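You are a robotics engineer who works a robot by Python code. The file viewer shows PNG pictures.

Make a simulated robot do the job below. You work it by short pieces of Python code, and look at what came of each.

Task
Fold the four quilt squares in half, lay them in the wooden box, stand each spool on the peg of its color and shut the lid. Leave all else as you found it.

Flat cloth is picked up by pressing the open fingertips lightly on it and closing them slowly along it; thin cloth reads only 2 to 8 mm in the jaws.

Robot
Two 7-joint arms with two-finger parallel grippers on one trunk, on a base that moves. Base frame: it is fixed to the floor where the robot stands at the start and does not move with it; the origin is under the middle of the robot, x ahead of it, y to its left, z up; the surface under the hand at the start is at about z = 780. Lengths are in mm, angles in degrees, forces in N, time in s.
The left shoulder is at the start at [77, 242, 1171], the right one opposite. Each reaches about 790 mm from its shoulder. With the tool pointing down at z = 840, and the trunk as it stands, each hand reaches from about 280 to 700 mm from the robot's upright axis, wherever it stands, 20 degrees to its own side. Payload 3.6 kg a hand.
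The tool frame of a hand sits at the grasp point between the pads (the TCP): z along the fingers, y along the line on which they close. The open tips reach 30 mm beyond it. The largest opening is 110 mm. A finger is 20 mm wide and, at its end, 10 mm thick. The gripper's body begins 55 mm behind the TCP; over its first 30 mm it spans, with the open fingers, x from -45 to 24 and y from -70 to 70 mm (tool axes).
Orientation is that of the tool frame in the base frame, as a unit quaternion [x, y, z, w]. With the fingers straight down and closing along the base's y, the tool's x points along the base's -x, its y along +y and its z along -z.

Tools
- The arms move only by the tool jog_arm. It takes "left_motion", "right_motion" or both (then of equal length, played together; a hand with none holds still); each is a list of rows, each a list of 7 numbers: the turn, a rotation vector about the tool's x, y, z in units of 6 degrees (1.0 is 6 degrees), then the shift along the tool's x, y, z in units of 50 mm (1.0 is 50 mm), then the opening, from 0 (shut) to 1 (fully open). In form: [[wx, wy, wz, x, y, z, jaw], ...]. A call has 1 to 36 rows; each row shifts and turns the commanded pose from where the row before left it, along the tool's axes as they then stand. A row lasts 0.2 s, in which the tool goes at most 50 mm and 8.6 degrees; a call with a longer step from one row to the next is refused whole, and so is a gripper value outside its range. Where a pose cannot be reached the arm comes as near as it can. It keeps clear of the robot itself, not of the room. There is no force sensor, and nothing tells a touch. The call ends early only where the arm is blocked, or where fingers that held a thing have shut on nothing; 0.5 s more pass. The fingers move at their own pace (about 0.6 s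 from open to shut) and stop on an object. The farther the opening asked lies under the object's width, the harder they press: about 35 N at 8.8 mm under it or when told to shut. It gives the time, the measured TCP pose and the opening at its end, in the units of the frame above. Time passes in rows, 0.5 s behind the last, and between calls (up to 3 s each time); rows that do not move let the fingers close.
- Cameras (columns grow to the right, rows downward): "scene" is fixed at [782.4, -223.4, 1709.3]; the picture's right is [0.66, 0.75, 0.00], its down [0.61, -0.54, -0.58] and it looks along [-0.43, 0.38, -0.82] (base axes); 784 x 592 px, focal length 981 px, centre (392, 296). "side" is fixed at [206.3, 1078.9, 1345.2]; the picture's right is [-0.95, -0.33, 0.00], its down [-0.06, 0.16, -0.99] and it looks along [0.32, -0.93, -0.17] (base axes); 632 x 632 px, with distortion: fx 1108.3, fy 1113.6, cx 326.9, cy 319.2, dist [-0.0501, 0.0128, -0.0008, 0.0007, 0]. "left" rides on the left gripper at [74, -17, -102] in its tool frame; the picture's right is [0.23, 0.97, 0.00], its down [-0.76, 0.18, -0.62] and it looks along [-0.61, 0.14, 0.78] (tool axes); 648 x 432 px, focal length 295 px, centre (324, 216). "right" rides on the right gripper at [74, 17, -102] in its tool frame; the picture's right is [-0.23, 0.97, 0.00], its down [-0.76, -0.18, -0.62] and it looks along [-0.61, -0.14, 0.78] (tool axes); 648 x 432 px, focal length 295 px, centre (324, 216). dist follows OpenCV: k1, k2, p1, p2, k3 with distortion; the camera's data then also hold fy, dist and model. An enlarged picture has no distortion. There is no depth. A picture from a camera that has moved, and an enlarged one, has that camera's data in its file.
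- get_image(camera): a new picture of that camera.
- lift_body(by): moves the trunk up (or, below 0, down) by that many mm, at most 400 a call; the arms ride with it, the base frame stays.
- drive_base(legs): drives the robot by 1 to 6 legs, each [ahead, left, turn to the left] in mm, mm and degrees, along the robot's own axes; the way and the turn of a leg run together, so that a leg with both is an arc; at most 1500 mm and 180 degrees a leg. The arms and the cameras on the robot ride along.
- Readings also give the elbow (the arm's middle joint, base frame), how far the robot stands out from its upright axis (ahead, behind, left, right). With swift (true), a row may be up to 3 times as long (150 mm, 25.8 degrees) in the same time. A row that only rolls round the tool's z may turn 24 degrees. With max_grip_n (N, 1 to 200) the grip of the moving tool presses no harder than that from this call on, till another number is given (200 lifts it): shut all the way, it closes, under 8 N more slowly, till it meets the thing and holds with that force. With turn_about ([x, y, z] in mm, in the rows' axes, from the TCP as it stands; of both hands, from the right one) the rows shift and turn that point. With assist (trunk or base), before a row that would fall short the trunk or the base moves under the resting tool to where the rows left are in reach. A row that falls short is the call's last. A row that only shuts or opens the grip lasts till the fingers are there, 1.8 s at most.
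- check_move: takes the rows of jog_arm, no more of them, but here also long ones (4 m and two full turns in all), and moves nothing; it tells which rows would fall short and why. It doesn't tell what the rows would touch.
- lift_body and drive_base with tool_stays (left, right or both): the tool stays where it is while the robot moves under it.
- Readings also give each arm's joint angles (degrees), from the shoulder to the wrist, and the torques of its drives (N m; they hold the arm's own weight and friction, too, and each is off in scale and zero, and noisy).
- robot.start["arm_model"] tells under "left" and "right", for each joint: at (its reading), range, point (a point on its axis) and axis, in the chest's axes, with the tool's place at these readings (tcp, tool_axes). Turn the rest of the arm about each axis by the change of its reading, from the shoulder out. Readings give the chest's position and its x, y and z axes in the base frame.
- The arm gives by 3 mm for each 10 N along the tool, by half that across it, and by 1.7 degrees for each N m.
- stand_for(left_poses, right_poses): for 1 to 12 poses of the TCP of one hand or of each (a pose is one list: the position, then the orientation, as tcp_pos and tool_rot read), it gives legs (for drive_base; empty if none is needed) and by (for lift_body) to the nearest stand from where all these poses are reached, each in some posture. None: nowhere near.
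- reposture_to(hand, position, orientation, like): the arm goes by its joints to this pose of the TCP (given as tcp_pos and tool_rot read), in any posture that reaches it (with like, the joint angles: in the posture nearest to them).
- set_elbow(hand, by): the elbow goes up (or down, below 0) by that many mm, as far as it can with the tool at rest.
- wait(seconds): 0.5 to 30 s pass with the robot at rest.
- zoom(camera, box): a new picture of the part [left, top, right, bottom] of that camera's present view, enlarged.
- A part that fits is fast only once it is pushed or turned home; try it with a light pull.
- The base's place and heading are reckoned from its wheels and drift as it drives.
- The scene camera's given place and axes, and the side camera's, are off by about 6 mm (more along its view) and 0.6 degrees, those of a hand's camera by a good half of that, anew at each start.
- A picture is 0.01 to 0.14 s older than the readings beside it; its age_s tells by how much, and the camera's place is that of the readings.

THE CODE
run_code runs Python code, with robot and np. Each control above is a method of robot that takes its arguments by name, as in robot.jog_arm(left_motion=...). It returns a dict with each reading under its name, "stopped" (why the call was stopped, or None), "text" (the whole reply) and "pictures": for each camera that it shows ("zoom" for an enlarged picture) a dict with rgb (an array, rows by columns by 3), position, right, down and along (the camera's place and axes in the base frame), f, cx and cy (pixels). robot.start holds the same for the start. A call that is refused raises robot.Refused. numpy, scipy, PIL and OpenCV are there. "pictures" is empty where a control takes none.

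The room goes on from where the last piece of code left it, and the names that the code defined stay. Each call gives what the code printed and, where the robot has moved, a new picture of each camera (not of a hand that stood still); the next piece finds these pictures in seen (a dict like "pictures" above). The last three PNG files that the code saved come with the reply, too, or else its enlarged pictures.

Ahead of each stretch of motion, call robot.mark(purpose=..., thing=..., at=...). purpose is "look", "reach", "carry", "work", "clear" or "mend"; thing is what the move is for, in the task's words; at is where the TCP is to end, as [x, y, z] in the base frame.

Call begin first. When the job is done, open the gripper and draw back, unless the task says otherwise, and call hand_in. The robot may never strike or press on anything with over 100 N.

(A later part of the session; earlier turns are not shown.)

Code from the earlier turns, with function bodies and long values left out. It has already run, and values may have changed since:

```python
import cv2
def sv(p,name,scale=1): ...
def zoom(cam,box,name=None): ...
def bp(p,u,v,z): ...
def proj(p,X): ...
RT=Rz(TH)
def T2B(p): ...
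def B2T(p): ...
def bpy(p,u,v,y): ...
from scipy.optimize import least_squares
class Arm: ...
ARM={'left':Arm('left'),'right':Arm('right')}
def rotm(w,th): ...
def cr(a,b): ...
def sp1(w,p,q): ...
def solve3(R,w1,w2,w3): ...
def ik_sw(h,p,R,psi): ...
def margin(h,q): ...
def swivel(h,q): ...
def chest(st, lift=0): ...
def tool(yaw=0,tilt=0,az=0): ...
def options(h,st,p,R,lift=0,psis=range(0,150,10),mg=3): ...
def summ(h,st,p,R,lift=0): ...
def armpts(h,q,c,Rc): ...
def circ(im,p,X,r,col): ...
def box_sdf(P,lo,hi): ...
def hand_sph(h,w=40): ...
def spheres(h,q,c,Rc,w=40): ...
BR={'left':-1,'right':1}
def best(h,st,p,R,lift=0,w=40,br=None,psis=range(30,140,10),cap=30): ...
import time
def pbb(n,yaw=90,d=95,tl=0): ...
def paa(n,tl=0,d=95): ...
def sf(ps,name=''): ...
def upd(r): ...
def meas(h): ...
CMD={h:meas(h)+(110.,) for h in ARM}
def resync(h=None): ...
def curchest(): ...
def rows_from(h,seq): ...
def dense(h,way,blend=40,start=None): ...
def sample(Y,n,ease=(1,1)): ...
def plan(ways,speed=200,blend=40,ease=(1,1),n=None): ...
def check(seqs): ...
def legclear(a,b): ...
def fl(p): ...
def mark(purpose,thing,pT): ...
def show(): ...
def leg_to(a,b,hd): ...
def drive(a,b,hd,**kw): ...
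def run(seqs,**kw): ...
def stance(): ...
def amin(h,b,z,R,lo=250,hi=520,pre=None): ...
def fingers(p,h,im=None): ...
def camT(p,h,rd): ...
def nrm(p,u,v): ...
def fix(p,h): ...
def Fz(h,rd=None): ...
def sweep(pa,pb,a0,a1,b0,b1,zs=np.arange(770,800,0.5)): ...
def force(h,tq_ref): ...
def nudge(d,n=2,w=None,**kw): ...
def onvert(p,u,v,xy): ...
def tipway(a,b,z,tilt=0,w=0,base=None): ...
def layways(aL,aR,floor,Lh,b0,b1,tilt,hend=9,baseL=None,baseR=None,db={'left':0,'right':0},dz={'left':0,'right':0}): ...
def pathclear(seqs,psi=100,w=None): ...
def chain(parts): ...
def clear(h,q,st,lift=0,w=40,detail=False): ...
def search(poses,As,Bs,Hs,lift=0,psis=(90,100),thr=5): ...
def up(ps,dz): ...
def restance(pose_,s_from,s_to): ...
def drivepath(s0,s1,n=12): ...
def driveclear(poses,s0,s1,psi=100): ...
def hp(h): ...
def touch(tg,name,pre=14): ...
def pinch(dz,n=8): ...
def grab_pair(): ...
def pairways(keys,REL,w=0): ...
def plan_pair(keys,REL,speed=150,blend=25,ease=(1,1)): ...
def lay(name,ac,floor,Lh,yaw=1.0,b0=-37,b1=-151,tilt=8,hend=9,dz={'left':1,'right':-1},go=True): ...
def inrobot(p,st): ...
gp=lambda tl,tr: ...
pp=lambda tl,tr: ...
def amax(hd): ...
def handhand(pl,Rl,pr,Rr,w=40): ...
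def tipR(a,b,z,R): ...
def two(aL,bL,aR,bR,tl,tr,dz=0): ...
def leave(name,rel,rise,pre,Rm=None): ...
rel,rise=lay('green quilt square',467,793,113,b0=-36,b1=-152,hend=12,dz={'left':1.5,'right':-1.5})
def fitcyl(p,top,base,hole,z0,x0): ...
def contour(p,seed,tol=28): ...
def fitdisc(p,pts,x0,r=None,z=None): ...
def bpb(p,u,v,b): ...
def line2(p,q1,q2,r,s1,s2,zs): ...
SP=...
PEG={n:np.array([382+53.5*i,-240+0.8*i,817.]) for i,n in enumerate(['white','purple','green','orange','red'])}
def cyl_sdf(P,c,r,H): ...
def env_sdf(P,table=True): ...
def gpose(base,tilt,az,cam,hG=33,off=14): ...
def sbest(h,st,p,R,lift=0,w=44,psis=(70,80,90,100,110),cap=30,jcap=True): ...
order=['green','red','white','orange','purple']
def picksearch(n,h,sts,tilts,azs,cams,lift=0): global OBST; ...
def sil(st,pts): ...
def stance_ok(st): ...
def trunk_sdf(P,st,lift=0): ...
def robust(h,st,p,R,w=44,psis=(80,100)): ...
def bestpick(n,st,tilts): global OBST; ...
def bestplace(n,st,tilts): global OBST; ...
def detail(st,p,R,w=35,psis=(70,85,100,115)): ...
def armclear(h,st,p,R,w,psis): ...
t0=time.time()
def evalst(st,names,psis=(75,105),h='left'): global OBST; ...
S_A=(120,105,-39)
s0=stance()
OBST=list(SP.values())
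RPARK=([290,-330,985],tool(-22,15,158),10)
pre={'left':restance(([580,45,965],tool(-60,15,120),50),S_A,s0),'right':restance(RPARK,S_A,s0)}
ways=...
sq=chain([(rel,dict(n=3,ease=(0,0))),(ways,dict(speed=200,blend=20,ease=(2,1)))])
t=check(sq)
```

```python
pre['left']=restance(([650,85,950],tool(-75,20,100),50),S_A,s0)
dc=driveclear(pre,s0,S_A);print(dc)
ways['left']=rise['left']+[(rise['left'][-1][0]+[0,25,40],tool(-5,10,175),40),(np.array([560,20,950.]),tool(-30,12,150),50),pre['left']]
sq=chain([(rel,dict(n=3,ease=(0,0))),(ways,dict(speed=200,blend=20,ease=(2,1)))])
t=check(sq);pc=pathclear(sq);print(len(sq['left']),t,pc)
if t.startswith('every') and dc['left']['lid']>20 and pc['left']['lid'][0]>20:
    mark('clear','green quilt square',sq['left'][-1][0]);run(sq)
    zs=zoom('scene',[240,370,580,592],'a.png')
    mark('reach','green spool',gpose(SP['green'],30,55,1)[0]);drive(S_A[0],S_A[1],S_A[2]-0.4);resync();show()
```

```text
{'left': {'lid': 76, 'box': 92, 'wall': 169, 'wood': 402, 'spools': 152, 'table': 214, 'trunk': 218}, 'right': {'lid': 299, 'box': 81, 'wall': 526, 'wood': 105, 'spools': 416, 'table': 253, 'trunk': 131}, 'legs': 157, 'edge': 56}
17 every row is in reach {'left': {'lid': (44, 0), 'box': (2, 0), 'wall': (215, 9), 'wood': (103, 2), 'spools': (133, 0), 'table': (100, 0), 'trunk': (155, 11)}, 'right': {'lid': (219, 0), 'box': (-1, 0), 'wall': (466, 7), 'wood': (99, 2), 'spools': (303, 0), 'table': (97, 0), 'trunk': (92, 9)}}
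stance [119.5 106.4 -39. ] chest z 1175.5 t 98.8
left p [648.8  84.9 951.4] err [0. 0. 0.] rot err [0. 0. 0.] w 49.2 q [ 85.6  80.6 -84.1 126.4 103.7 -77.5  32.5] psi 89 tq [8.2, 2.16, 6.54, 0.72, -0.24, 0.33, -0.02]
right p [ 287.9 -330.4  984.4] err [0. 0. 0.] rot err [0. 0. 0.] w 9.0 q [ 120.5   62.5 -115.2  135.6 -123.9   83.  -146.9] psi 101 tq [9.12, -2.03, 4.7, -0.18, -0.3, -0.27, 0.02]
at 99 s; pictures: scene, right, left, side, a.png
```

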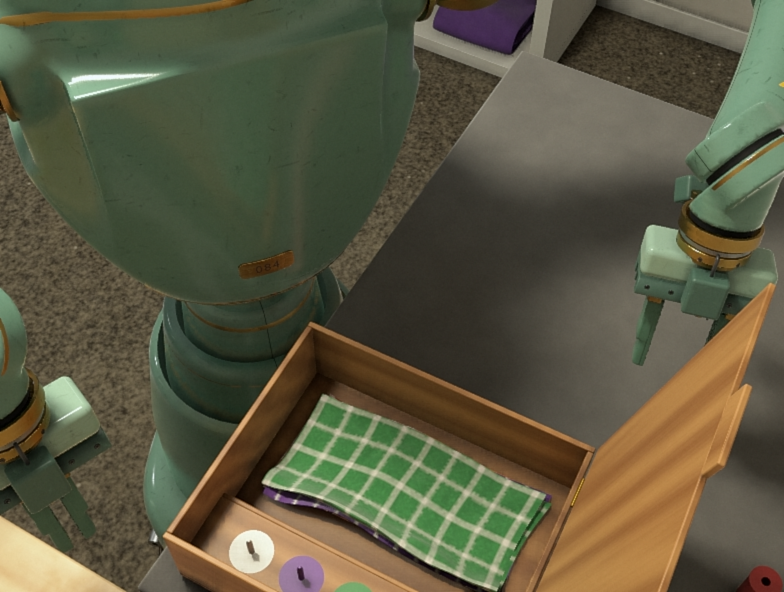

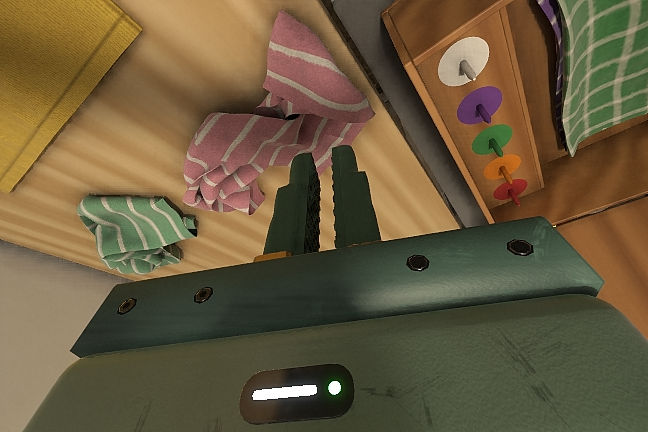

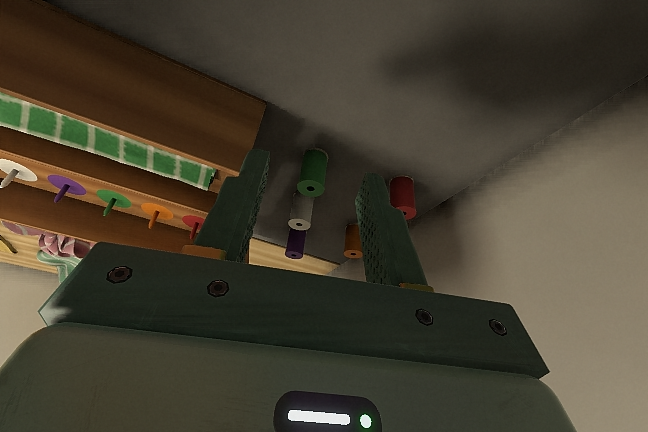

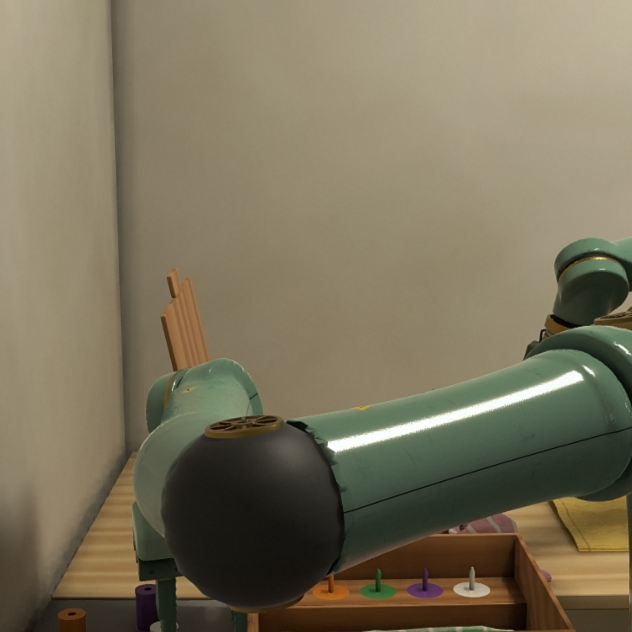

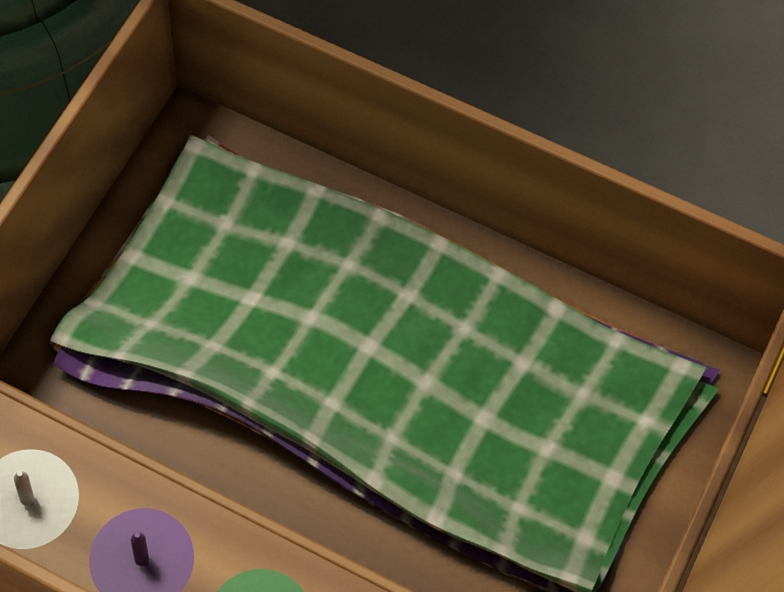

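```python
from scipy.ndimage import map_coordinates
def projT(p,X):
    X=np.atleast_2d(X)@RT.T-p['position'];w=X@p['along']
    return np.stack([p['cx']+p['f']*(X@p['right'])/w,p['cy']+p['f']*(X@p['down'])/w],1)
def hz(h,X,size):
    """corrected enlarged hand picture about the table-frame point X, size mm wide"""
    p=hp(h) if h in ARM else robot.get_image(camera=h)['pictures'][h]
    u,v=proj(p,T2B(X));w=(T2B(X)-p['position'])@p['along'];H,W=p['rgb'].shape[:2]
    hw=max(W/12,size/2*p['f']/w);hh=hw*H/W
    u=np.clip(u,hw,W-hw);v=np.clip(v,hh,H-hh)
    z=zoom(h,[int(u-hw),int(v-hh),int(u+hw),int(v+hh)]);return fix(z,h) if h in ARM else z
ANG=np.radians(np.arange(0,360,6))
def ring(c,r,ang=ANG,R=None):
    P=np.stack([r*np.cos(ang),r*np.sin(ang),0*ang],1);return np.array(c)+(P if R is None else P@R.T)
def edges(p,pts,pts2,rng):
    im=cv2.GaussianBlur(p['rgb'].astype('f4'),(0,0),1.0);im=np.sqrt(im+4)*16
    U=projT(p,pts);T_=projT(p,pts2)-U;T_/=np.linalg.norm(T_,axis=1)[:,None];N=np.stack([T_[:,1],-T_[:,0]],1)
    s=np.arange(-rng,rng+.1,0.5);Q=U[:,None]+s[None,:,None]*N[:,None]
    V=np.stack([map_coordinates(im[...,k],[Q[...,1],Q[...,0]],order=1,mode='nearest') for k in range(3)],-1)
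    G=np.linalg.norm(V[:,4:]-V[:,:-4],axis=2)*np.exp(-(s[2:-2]/rng)**2*0.7);i=G.argmax(1)
    H,W=im.shape[:2];ok=(G.max(1)>5)&(U[:,0]>2)&(U[:,0]<W-3)&(U[:,1]>2)&(U[:,1]<H-3)
    return U+s[2:-2][i][:,None]*N,N,ok
def fitring(p,c,r,free='xyz',ang=ANG,rngs=(14,8,4,3),R=None,draw=None):
    x=np.r_[np.array(c,float),r];idx=['xyzr'.index(k) for k in free]
    for rng in rngs:
        E,N,ok=edges(p,ring(x[:3],x[3],ang,R),ring(x[:3],x[3],ang+0.01,R),rng)
        def f(y):
            z=x.copy();z[idx]=y;return ((projT(p,ring(z[:3],z[3],ang,R))-E)*N).sum(1)[ok]
        s=least_squares(f,x[idx],loss='cauchy',f_scale=max(0.6,rng/5));x[idx]=s.x
    if draw is not None:
        for u in projT(p,ring(x[:3],x[3],ang,R)): cv2.circle(draw,(int(round(u[0])),int(round(u[1]))),1,(0,255,255),-1)
    return x,(int((np.abs(s.fun)<1).sum()),len(ang))
def bpT(p,u,v,z): return B2T(bp(p,u,v,z))
l19=fix(seen['left'],'left')
zA=fix(zoom('left',[270,140,450,270]),'left');im=zA['rgb'].copy()
for n,uv in dict(green=(311,188),white=(300,225),purple=(295,254),orange=(353,254),red=(404,213)).items():
    c=bpT(l19,*uv,827.5);x,q=fitring(zA,c,14.8,'xy',draw=im);x2,q2=fitring(zA,c,14.8,'xyz');print(n,x,q,x2,q2)
sv(im,'a.png')
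zB=fix(zoom('left',[0,130,210,270]),'left');im=zB['rgb'].copy()
for n,uv in dict(white=(14,171),purple=(67,185),green=(114,198),orange=(157,211)).items():
    c=bpT(l19,*uv,818);x,q=fitring(zB,c,21.3,'xy',draw=im);x2,q2=fitring(zB,c,21.3,'xyz');print('peg',n,x,q,x2,q2)
sv(im,'b.png')
```

```text
green [695.1 -54.2 827.5  14.8] (57, 60) [694.6 -52.6 828.7  14.8] (58, 60)
white [ 715.9 -133.9  827.5   14.8] (59, 60) [ 714.5 -129.8  830.    14.8] (59, 60)
purple [ 747.7 -230.4  827.5   14.8] (57, 60) [ 747.2 -228.9  828.2   14.8] (58, 60)
orange [ 819.2 -164.5  827.5   14.8] (58, 60) [ 818.5 -163.3  828.2   14.8] (59, 60)
red [805.2 -33.7 827.5  14.8] (32, 60) [803.1 -31.7 829.4  14.8] (33, 60)
peg white [ 374.9 -249.5  818.    21.3] (42, 60) [ 378.1 -242.9  821.1   21.3] (42, 60)
peg purple [ 429.7 -247.6  818.    21.3] (58, 60) [ 429.7 -247.6  818.    21.3] (58, 60)
peg green [ 484.6 -245.6  818.    21.3] (58, 60) [ 483.6 -249.1  816.4   21.3] (58, 60)
peg orange [ 539.4 -243.6  818.    21.3] (58, 60) [ 539.4 -243.5  818.    21.3] (58, 60)
at 99 s; pictures: a.png, b.png
```

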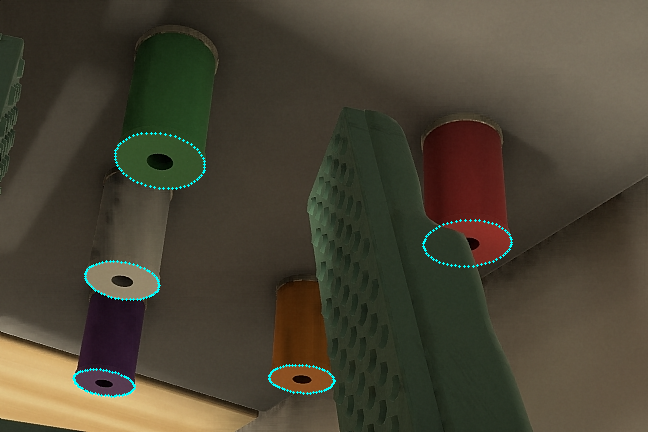

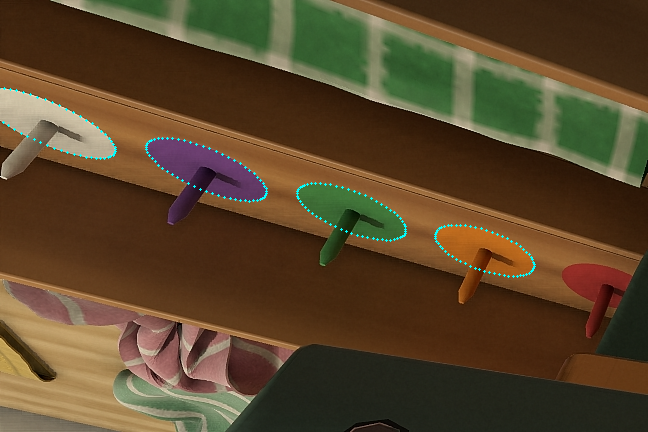

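```python
SP.update(green=np.array([695,-53.5,781.]),white=np.array([715,-132,781.]),purple=np.array([747,-229,781.]),orange=np.array([819,-164,781.]),red=np.array([805,-34,781.]))
def azv(az): return np.array([np.cos(np.radians(az)),np.sin(np.radians(az)),0])
def pc2(seqs,psis=(75,90,105),show_=True):
    out={}
    for ps in psis:
        for h,d in pathclear(seqs,ps).items():
            for k,v in d.items():
                if k not in out.setdefault(h,{}) or v[0]<out[h][k][0]: out[h][k]=v+(ps,)
    if show_: print({h:{k:v for k,v in d.items() if v[0]<45} for h,d in out.items()})
    return out
def armonly(pc,h): return min(pc[h][k][0] for k in ('lid','wall','wood')) if 'noIK' not in pc[h] else -99
TL,AZ=33,58
OBST=list(SP.values())
pG,RG=gpose(SP['green'],TL,AZ,1)
hov=pG-RG[:,2]*48+azv(AZ)*12
sq=plan({'left':[(hov+azv(AZ+20)*45+[0,0,30],tool(AZ-180+15,TL-3,AZ+15),52),(hov,RG,52)]},speed=170,blend=25)
t=check({'left':sq['left']+[(pG,RG,52)]});pc=pc2({'left':sq['left']+[((pG+hov)/2,RG,52),(pG,RG,52)]});print(len(sq['left']),t)
if t.startswith('every') and armonly(pc,'left')>15:
    mark('reach','green spool',pG);run(sq);show()
    z=hz('left',SP['green']+[0,0,30],110);im=z['rgb'].copy()
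    print(fitring(z,SP['green']+[0,0,46.5],14.8,'xy',draw=im),fitring(z,SP['green']+[0,0,46.5],14.8,'xyz'));sv(im,'a.png')
```

```text
{'left': {'lid': (21, 11, 75), 'box': (30, 11, 75), 'spools': (7, 11, 75)}}
10 every row is in reach
stance [120.2 105.7 -39. ] chest z 1175.7 t 101.3
left p [719.5 -15.4 865.3] err [ 0.3 -0.7 -0.7] rot err [-0.   0.1  0.1] w 52.0 q [ 73.2  54.8 -78.1  80.3 128.9 -74.  -47.7] psi 86 tq [14.53, 4.66, 7.32, 1.69, 0.29, 0.28, 0.0]
right p [ 288.2 -331.1  984. ] err [ 0.4 -0.8 -0.4] rot err [0. 0. 0.] w 9.0 q [ 120.5   62.5 -115.2  135.6 -123.9   83.1 -146.9] psi 101 tq [9.27, -1.4, 4.85, -0.12, -0.21, -0.29, -0.01]
(array([695.7, -54. , 827.5,  14.8]), (59, 60)) (array([695.9, -53.6, 827.7,  14.8]), (59, 60))
at 101 s; pictures: scene, left, side, a.png
```

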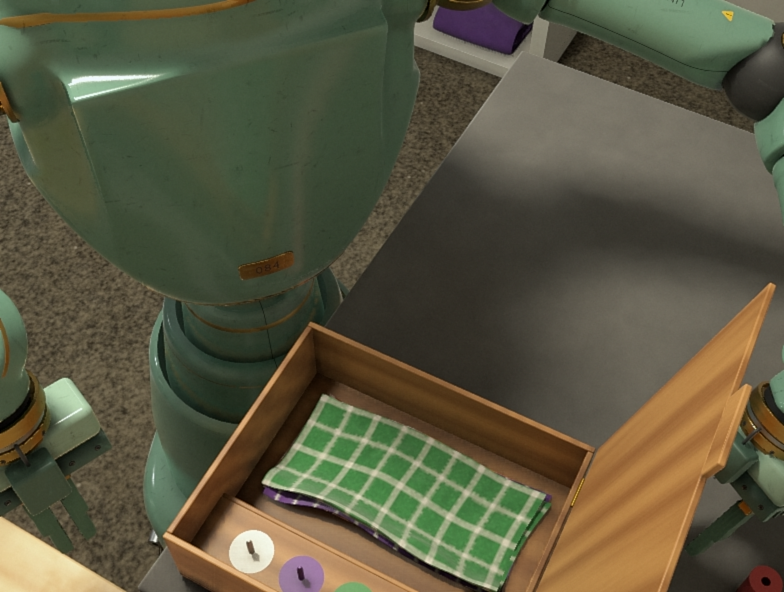

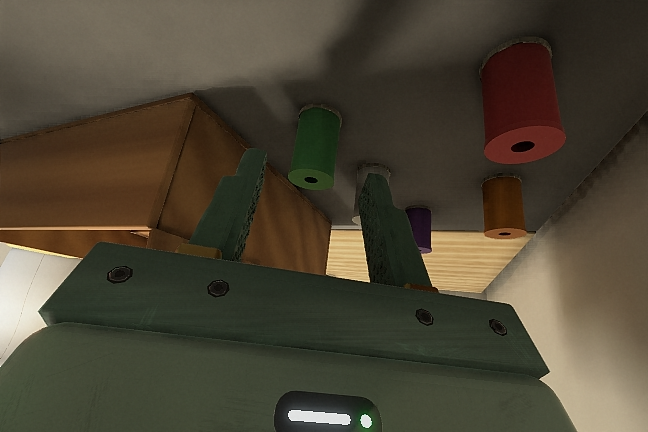

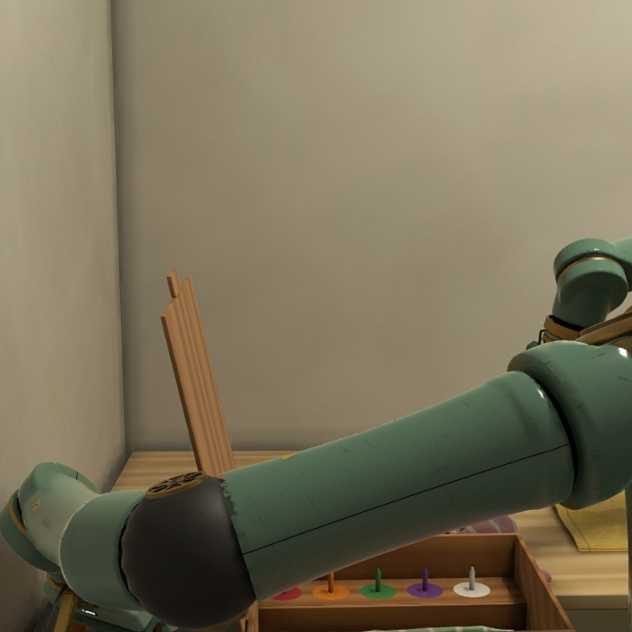

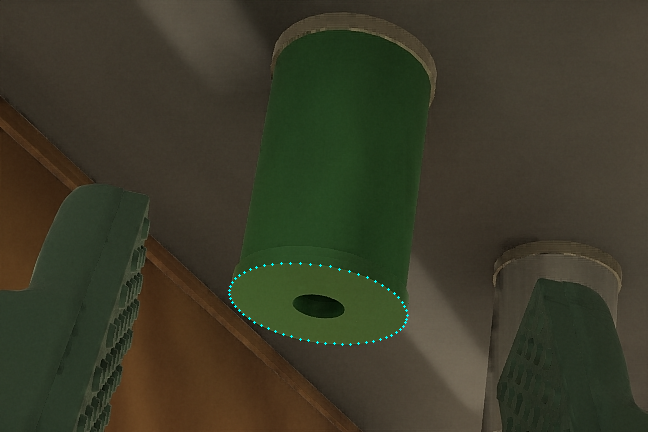

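```python
def grasp(h,name,base,tl,az,cam=1,w=50,hG=33,off=14):
    pG,RG=gpose(base,tl,az,cam,hG,off)
    sq=plan({h:[(pG-RG[:,2]*15,RG,w),(pG,RG,w)]},speed=90,blend=8,ease=(1,1));t=check(sq)
    if not t.startswith('every'): print(t);return
    mark('reach',name+' spool',pG)
    sq[h]+=[(pG,RG,w),(pG,RG,0)]
    run(sq,max_grip_n=20);show()
def inhand(h,top,draw='a.png'):
    z=hz(h,np.array(top)-[0,0,18],100);im=z['rgb'].copy()
    x,q=fitring(z,top,14.8,'xyz',rngs=(10,6,4,3),draw=im);sv(im,draw)
    return z,x,q
SP['green']=np.array([695.8,-53.8,781.])
grasp('left','green',SP['green'],TL,AZ)
z,x,q=inhand('left',SP['green']+[0,0,46.5]);print(x,q)
```

```text
stance [120.  105.8 -39. ] chest z 1175.0 t 104.1
left p [700.4 -47.2 825.6] err [ 0.6  0.1 -0.1] rot err [-0.2  0.1  0.1] w 29.0 q [ 71.3  49.  -80.9  77.2 125.  -67.6 -48.8] psi 87 tq [14.15, 3.12, 7.18, 0.86, 0.09, 0.29, -0.07]
right p [ 287.9 -331.1  984. ] err [ 0.  -0.8 -0.4] rot err [0. 0. 0.] w 9.0 q [ 120.6   62.5 -115.1  135.6 -123.8   83.2 -147. ] psi 101 tq [9.42, -1.69, 4.8, -0.1, -0.21, -0.28, -0.01]
[696.1 -53.1 827.2  14.8] (55, 60)
at 104 s; pictures: scene, left, side, a.png
```

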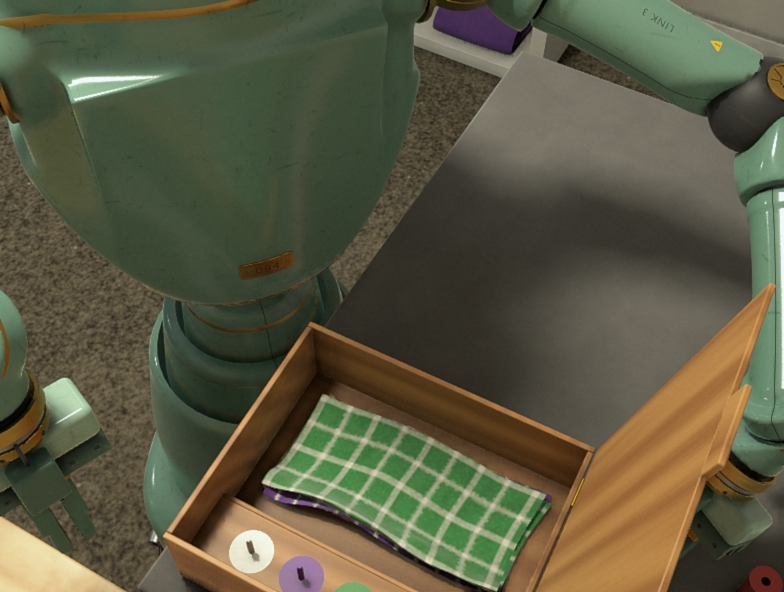

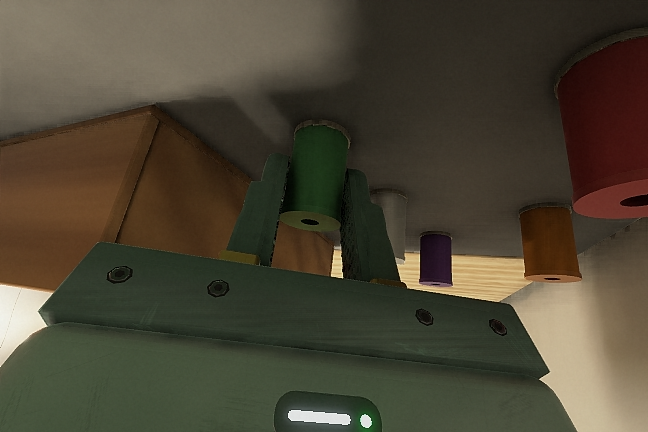

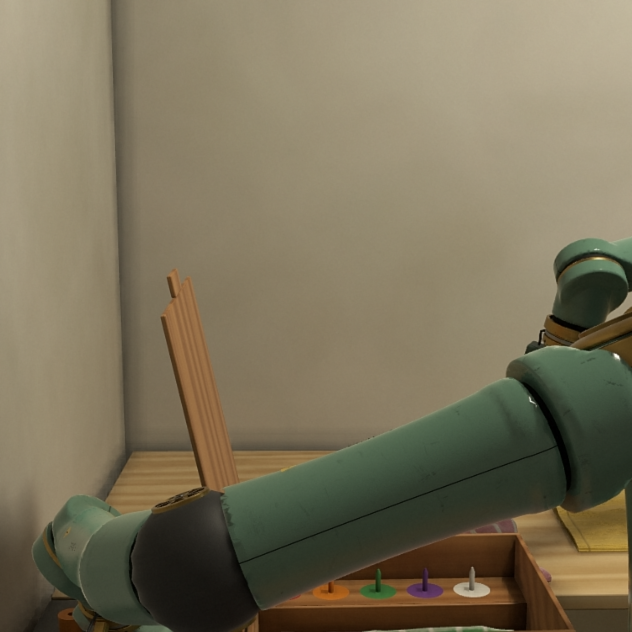

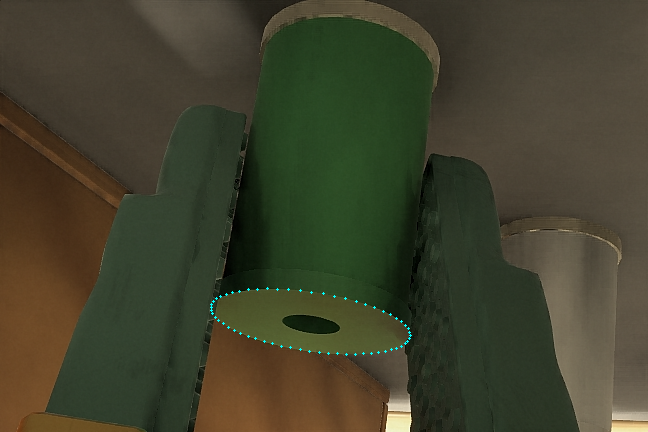

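```python
HOLD={}
def sethold(h,top):
    p,R=meas(h);HOLD[h]=(R.T@(np.array(top[:3])-p),R.T@np.array([0,0,1.]))
def foot(h,p=None,R=None):
    if p is None: p,R=meas(h)
    return p+R@(HOLD[h][0]-46.5*HOLD[h][1])
def tcp_for(h,f,R): return np.array(f,float)-R@(HOLD[h][0]-46.5*HOLD[h][1])
def spoolclear(h,seq):
    P=np.array([foot(h,p,R)+[0,0,z] for p,R,w in seq for z in (10,35)]);return {k:round((v-15).min()) for k,v in env_sdf(P).items() if k not in('table','wood')}
def RA(tl,az,cam=1): return tool(az-180 if cam>0 else az,tl,az)
sethold('left',x)
PEG.update(purple=np.array([430.5,-245,818.]),green=np.array([485,-243.5,818.]),orange=np.array([539.5,-242,818.]),white=np.array([376,-246.5,818.]),red=np.array([594,-240.5,818.]))
OBST=[SP[k] for k in order[1:]]
p0=CMD['left'][0]
ways=[(p0+[2,3,14],RG,0),(np.array([728,0,885.]),RG,0),(np.array([700,70,925.]),RA(TL,70),0),(np.array([575,55,945.]),RA(TL,85),0),(np.array([490,-110,945.]),RA(TL,90),0),(tcp_for('left',PEG['green']+[0,25,58],RA(TL,90)),RA(TL,90),0),(tcp_for('left',PEG['green']+[0,0,40],RA(TL,90)),RA(TL,90),0)]
sq=plan({'left':ways},speed=190,blend=25,ease=(2,2))
t=check(sq);pc=pc2({'left':[(p,R,30) for p,R,w in sq['left']]});print(len(sq['left']),t,spoolclear('left',sq['left']))
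```

```text
{'left': {'lid': (22, 0, 75), 'box': (15, 18, 75), 'spools': (42, 0, 75)}}
19 every row is in reach {'lid': 55, 'box': 12, 'wall': 142, 'spools': 53}
at 104 s; pictures: scene, side
```

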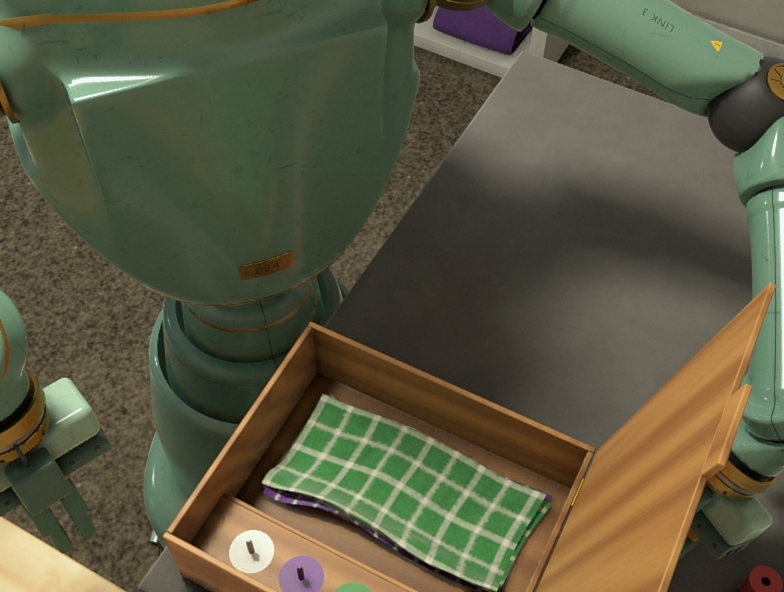

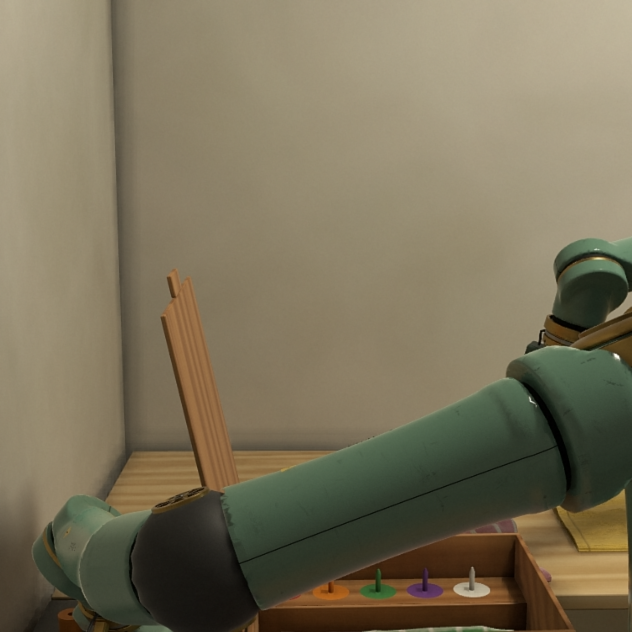

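```python
mark('carry','green spool',sq['left'][-1][0]);run(sq);show()
def align(h,n):
    p,R=meas(h);top=p+R@HOLD[h][0]
    z=hz(h,top-[0,0,45],170);im=z['rgb'].copy()
    xs,qs=fitring(z,top,14.8,'xyz',rngs=(6,4,3),draw=im)
    xp,qp=fitring(z,PEG[n],21.3,'xyz',rngs=(16,10,6,3),draw=im)
    for u in projT(z,ring(xs[:3]-[0,0,46.5],14.8)): cv2.circle(im,(int(round(u[0])),int(round(u[1]))),1,(255,255,0),-1)
    u=projT(z,xp[:3]+[0,0,27])[0];cv2.drawMarker(im,(int(round(u[0])),int(round(u[1]))),(255,0,0),0,9)
    sv(im,'a.png');print('spool top',xs,qs,'expected',top,'| peg',xp,qp,'| peg - spool',xp[:2]-xs[:2])
    return xs,xp,z
xs,xp,z=align('left','green')
zr=hz('right',PEG['green']+[0,0,35],140);sv(zr,'b.png')
```

```text
stance [120.  105.7 -39. ] chest z 1175.4 t 108.3
left p [ 485.4 -237.1  901.9] err [-0.1 -0.7 -1.1] rot err [-0.1 -0.  -0.3] w 28.8 q [ 78.2  20.6 -85.6 102.2  73.2 -73.7  54.1] psi 82 tq [15.02, -0.12, 7.38, 2.45, -0.4, 0.35, -0.05]
right p [ 288.1 -331.3  984. ] err [ 0.2 -0.9 -0.4] rot err [0. 0. 0.] w 9.0 q [ 120.6   62.5 -115.2  135.6 -123.8   83.1 -146.9] psi 101 tq [9.14, -1.18, 4.95, -0.1, -0.2, -0.31, -0.02]
spool top [ 485.2 -245.7  903.    14.8] (54, 60) expected [ 484.9 -244.4  903.4] | peg [ 487.  -241.7  818.4   21.3] (57, 60) | peg - spool [1.8 4. ]
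at 108 s; pictures: scene, left, side, a.png, b.png
```

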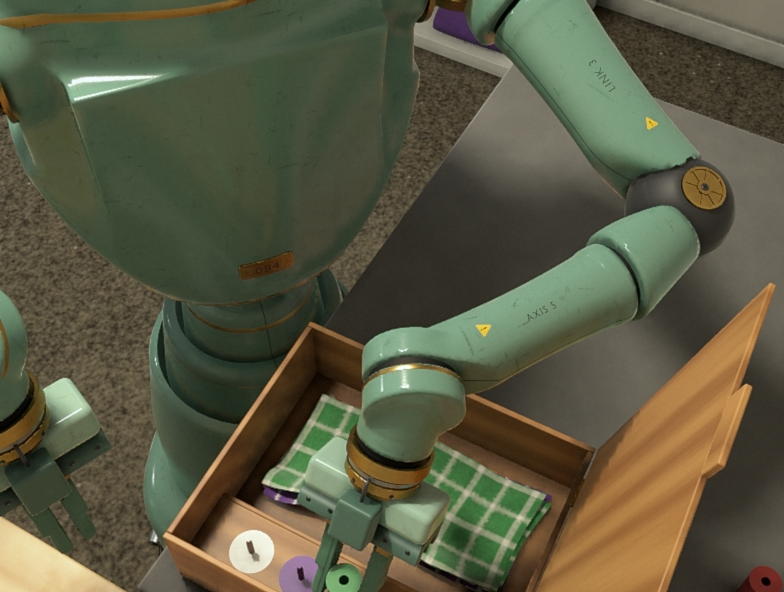

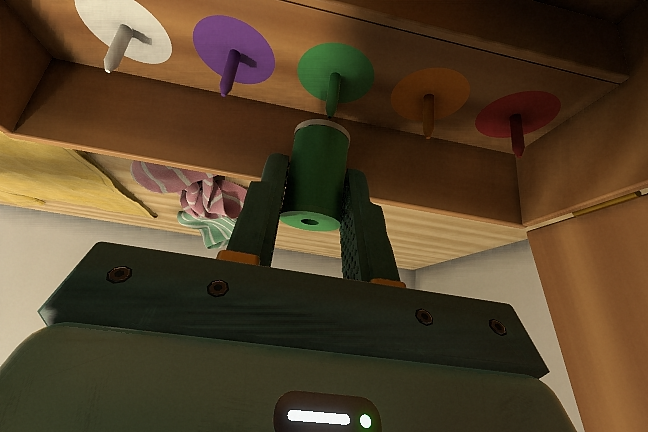

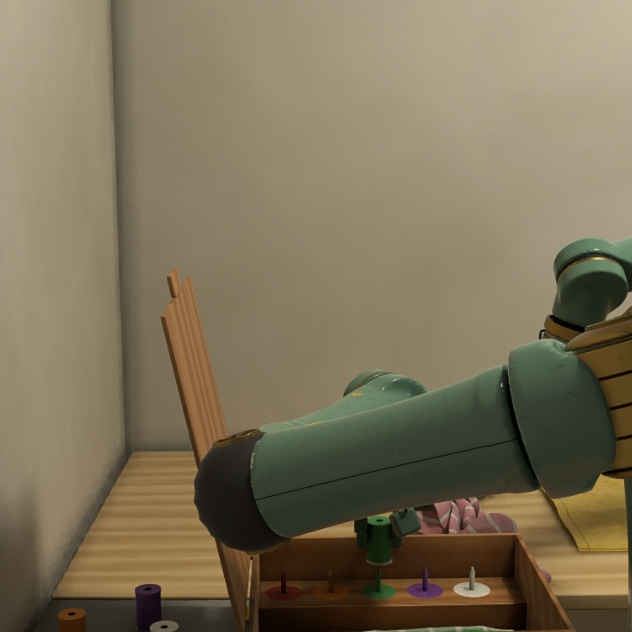

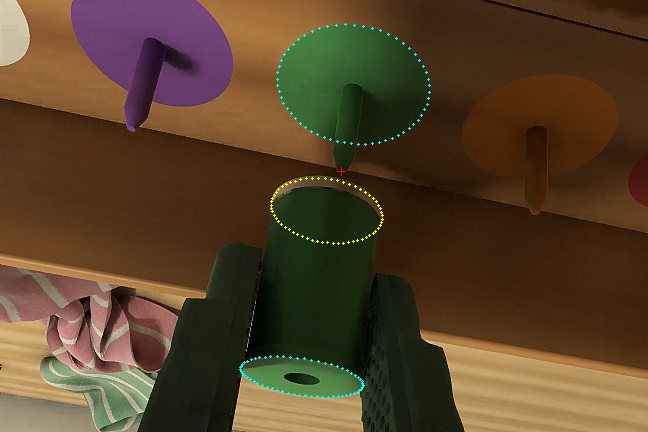

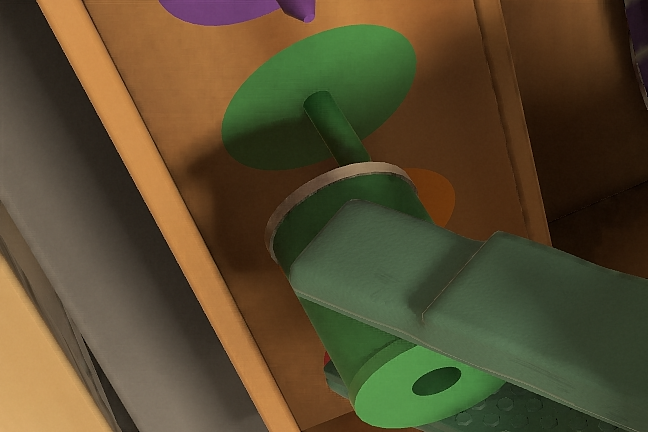

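```python
def cross(h,n,xs,xp,size=150,name='b.png',seedp=None,seeds=None):
    z=hz(h,xp[:3]+[0,0,42],size);im=z['rgb'].copy()
    p2,qp=fitring(z,xp[:3],21.3,'xyz',rngs=(24,16,10,6,3),draw=im)
    s2,qs=fitring(z,xs[:3]+p2[:3]-xp[:3],14.8,'xy',rngs=(16,10,6,3),draw=im)
    for u in projT(z,ring(s2[:3]-[0,0,46.5],14.8)): cv2.circle(im,(int(round(u[0])),int(round(u[1]))),1,(255,255,0),-1)
    sv(im,name)
    d=p2[:2]-s2[:2];v=xp[:2]-B2T(z['position'])[:2];v/=np.linalg.norm(v);nrm_=np.array([-v[1],v[0]])
    print(h,'peg',p2,qp,'spool',s2,qs,'diff',d,'across view',round(d@nrm_,2),'axis',nrm_.round(2).tolist());return d,nrm_
d2,n2=cross('right','green',xs,xp)
for k in ('white','purple','green','orange','red'):
    zz=hz('left',PEG[k],80);print(k,fitring(zz,PEG[k]+[2,2,0],21.3,'xyz',rngs=(24,16,10,6,3)))
zs=zoom('side',[330,505,435,610],'c.png')
```

```text
right peg [ 451.9 -242.5  851.    21.3] (16, 60) spool [ 451.2 -247.1  935.6   14.8] (10, 60) diff [0.7 4.5] across view 4.39 axis [-0.13, 0.99]
white (array([ 377.8, -244.2,  819.6,   21.3]), (41, 60))
purple (array([ 432.3, -242.9,  819.2,   21.3]), (57, 60))
green (array([ 487.1, -241.5,  818.8,   21.3]), (57, 60))
orange (array([ 541.8, -239.6,  818.8,   21.3]), (57, 60))
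red (array([ 596.8, -238.2,  818.4,   21.3]), (58, 60))
at 108 s; pictures: b.png, c.png
```

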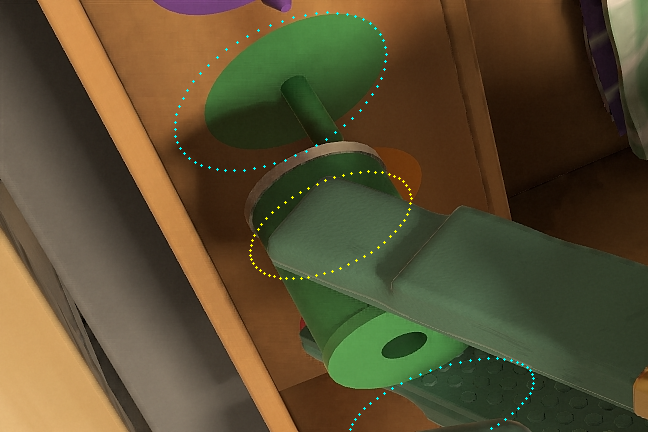

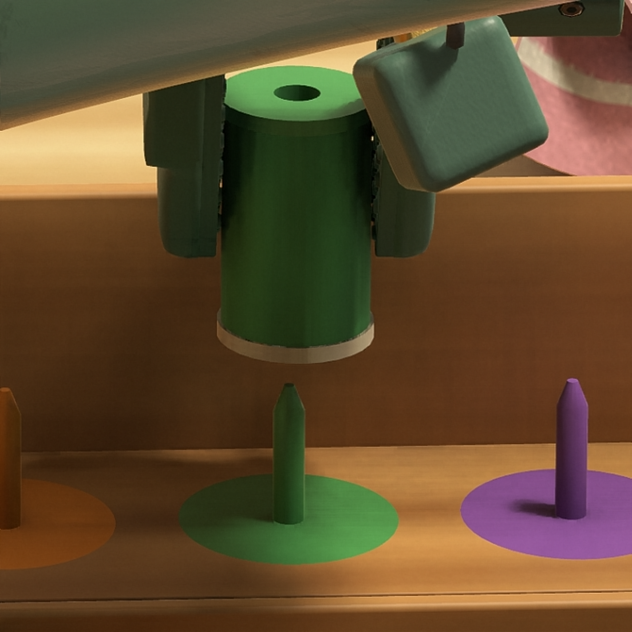

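```python
z=hz('right',xp[:3]+[0,0,42],150);c=bpT(z,296,81,815);OFF={'right':c-xp[:3]};print(OFF)
def cross(h,n,xs,xp,size=150,name='b.png'):
    z=hz(h,xp[:3]+OFF[h]+[0,0,42],size);im=z['rgb'].copy()
    p2,qp=fitring(z,xp[:3]+OFF[h],21.3,'xyz',rngs=(8,6,4,3),draw=im)
    s2,qs=fitring(z,xs[:3]+p2[:3]-xp[:3],14.8,'xy',rngs=(12,8,5,3),draw=im)
    for u in projT(z,ring(s2[:3]-[0,0,46.5],14.8)): cv2.circle(im,(int(round(u[0])),int(round(u[1]))),1,(255,255,0),-1)
    sv(im,name)
    d=p2[:2]-s2[:2];v=xp[:2]-B2T(z['position'])[:2];v/=np.linalg.norm(v);nrm_=np.array([-v[1],v[0]])
    print(h,'peg',p2,qp,'spool',s2,qs,'diff',d,'across view',round(d@nrm_,2),'axis',nrm_.round(2).tolist());return d,nrm_
d2,n2=cross('right','green',xs,xp)
PEG.update(white=np.array([377.6,-244.6,819.]),purple=np.array([432.3,-243,819.]),green=np.array([487,-241.5,819.]),orange=np.array([541.8,-239.8,819.]),red=np.array([596.7,-238.2,819.]))
```

```text
{'right': array([ 4. , 10.2, -3.4])}
right peg [ 496.  -231.8  811.3   21.3] (58, 60) spool [ 492.7 -241.2  895.8   14.8] (33, 60) diff [3.3 9.5] across view 8.96 axis [-0.13, 0.99]
at 108 s; pictures: b.png
```

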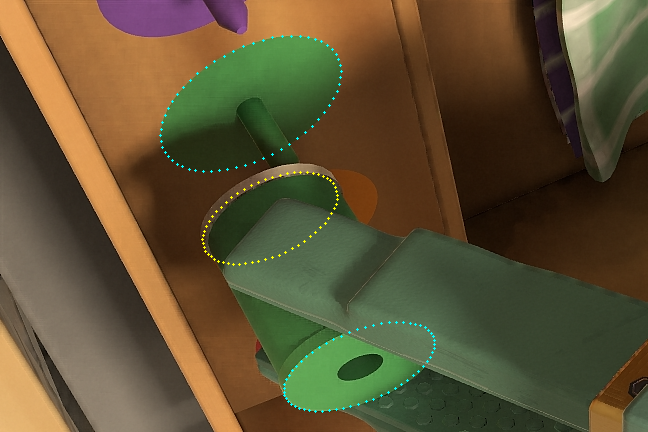

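```python
RD=20.65
def align(h,n,size=170):
    p,R=meas(h);top=p+R@HOLD[h][0]
    z=hz(h,top-[0,0,45],size);im=z['rgb'].copy()
    xs,qs=fitring(z,top,14.8,'xyz',rngs=(6,4,3),draw=im)
    xp,qp=fitring(z,PEG[n],RD,'xyz',rngs=(12,8,5,3),draw=im)
    for u in projT(z,ring(xs[:3]-[0,0,46.5],14.8)): cv2.circle(im,(int(round(u[0])),int(round(u[1]))),1,(255,255,0),-1)
    u=projT(z,xp[:3]+[0,0,26.5])[0];cv2.drawMarker(im,(int(round(u[0])),int(round(u[1]))),(255,0,0),0,9)
    sv(im,'a.png');print('spool top',xs,qs,'expected',top,'| peg',xp,qp,'| peg - spool',xp[:2]-xs[:2])
    return xs,xp,z
for k in ('white','purple','green','orange','red'):
    zz=hz('left',PEG[k],80);x,q=fitring(zz,PEG[k]+[0,4,4],RD,'xyz',rngs=(24,16,10,6,3));print(k,x,q);PEG[k]=x[:3]
xs,xp,z=align('left','green')
z=hz('right',xp[:3]+[0,0,42],150)
def cross(h,n,xs,xp,size=150,name='b.png'):
    z=hz(h,xp[:3]+OFF[h]+[0,0,42],size);im=z['rgb'].copy()
    p2,qp=fitring(z,xp[:3]+OFF[h],RD,'xyz',rngs=(8,6,4,3),draw=im)
    s2,qs=fitring(z,xs[:3]+p2[:3]-xp[:3],14.8,'xy',rngs=(12,8,5,3),draw=im)
    for u in projT(z,ring(s2[:3]-[0,0,46.5],14.8)): cv2.circle(im,(int(round(u[0])),int(round(u[1]))),1,(255,255,0),-1)
    U=projT(z,np.array([p2[:3],p2[:3]+[0,0,xs[2]-xp[2]]])).round().astype(int);cv2.line(im,tuple(map(int,U[0])),tuple(map(int,U[1])),(255,0,0),1)
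    sv(im,name)
    d=p2[:2]-s2[:2];v=xp[:2]-B2T(z['position'])[:2];v/=np.linalg.norm(v);nrm_=np.array([-v[1],v[0]])
    print(h,'peg',p2,qp,'spool',s2,qs,'diff',d,'across view',round(d@nrm_,2),'axis',nrm_.round(2).tolist());return d,nrm_
OFF['right']=np.array([487.5,-232.8,819])-xp[:3]
d2,n2=cross('right','green',xs,xp)
```

```text
white [ 380.7 -240.1  823.5   20.6] (40, 60)
purple [ 433.5 -238.9  823.    20.6] (57, 60)
green [ 486.6 -237.5  822.6   20.6] (57, 60)
orange [ 539.7 -235.7  822.6   20.6] (57, 60)
red [ 593.  -234.3  822.3   20.6] (58, 60)
spool top [ 485.2 -245.7  903.    14.8] (54, 60) expected [ 484.9 -244.4  903.4] | peg [ 486.6 -237.7  822.3   20.6] (57, 60) | peg - spool [1.3 8. ]
right peg [ 487.1 -233.3  819.1   20.6] (58, 60) spool [ 485.9 -241.8  899.8   14.8] (39, 60) diff [1.1 8.5] across view 8.26 axis [-0.15, 0.99]
at 108 s; pictures: a.png, b.png
```

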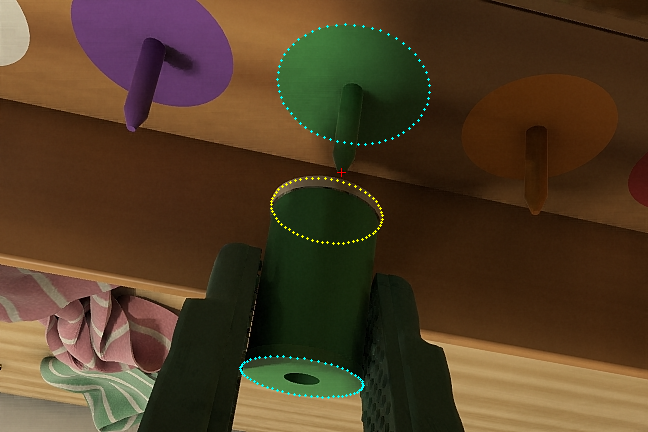

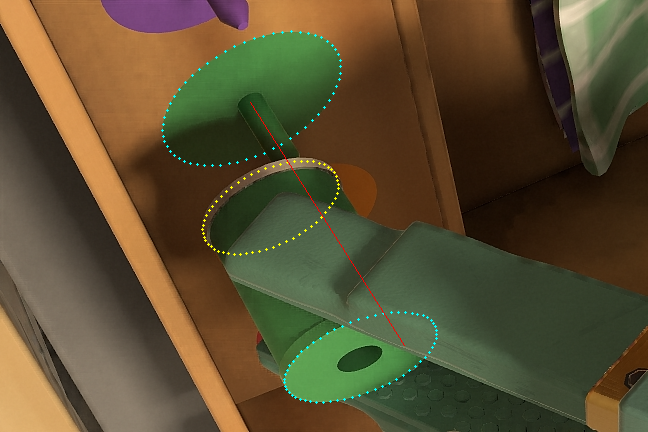

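```python
def insert(h,n,d,xs,xp,stage=True):
    p,R,w=CMD[h];drop=xs[2]-46.5-xp[2]
    q0=p+[d[0],d[1],-min(3,max(0,drop-31))]
    mark('work',n+' spool',p+[d[0],d[1],-drop])
    q1=p+[d[0],d[1],-drop+16];e0=meas(h)[0]-p
    sq=chain([({h:[(q0,R,w)]},dict(n=2,ease=(0,0))),({h:[(q1,R,w)]},dict(n=3,ease=(0,0)))])
    run(sq);e=meas(h)[0]-CMD[h][0]-e0
    pm,Rm=meas(h);top=pm+Rm@HOLD[h][0];z=hz(h,top-[0,0,30],110);im=z['rgb'].copy()
    x,q=fitring(z,top,14.8,'xyz',rngs=(8,5,3),draw=im);sv(im,'a.png');print('half way: give',e,'spool',x,q,'slip',x[:3]-top)
    if abs(e[2])>2.2 or abs(x[2]-top[2])>2: print('resists');return False
    run(plan({h:[(p+[d[0],d[1],-drop-0.8],R,w)]},n=3,ease=(0,1)));print('home: give',meas(h)[0]-CMD[h][0]-e0);return True
ok=insert('left','green',[1.3,8.1],xs,xp);show()
zs=zoom('side',[330,505,435,610],'c.png');sv(hz('right',xp[:3]+OFF['right']+[0,0,20],130),'b.png')
```

```text
half way: give [ 0.1 -0.1  0.3] spool [ 486.6 -237.6  884.8   14.8] (53, 60) slip [ 0.3 -1.2 -0.7]
home: give [0.2 0.3 1.4]
stance [120.  105.8 -39. ] chest z 1175.4 t 111.2
left p [ 486.8 -228.7  868.3] err [ 0.1 -0.4  0.3] rot err [-0.2  0.1 -0.2] w 28.8 q [ 74.1  21.7 -86.7 101.4  68.1 -70.2  52.4] psi 81 tq [13.72, -0.33, 6.56, 2.44, -0.34, 0.26, -0.04]
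right p [ 288.1 -331.2  984. ] err [ 0.2 -0.8 -0.4] rot err [0. 0. 0.] w 9.0 q [ 120.5   62.5 -115.2  135.6 -123.8   83.1 -147. ] psi 101 tq [9.29, -1.51, 4.87, -0.23, -0.2, -0.34, 0.0]
at 111 s; pictures: scene, left, side, a.png, c.png, b.png
```

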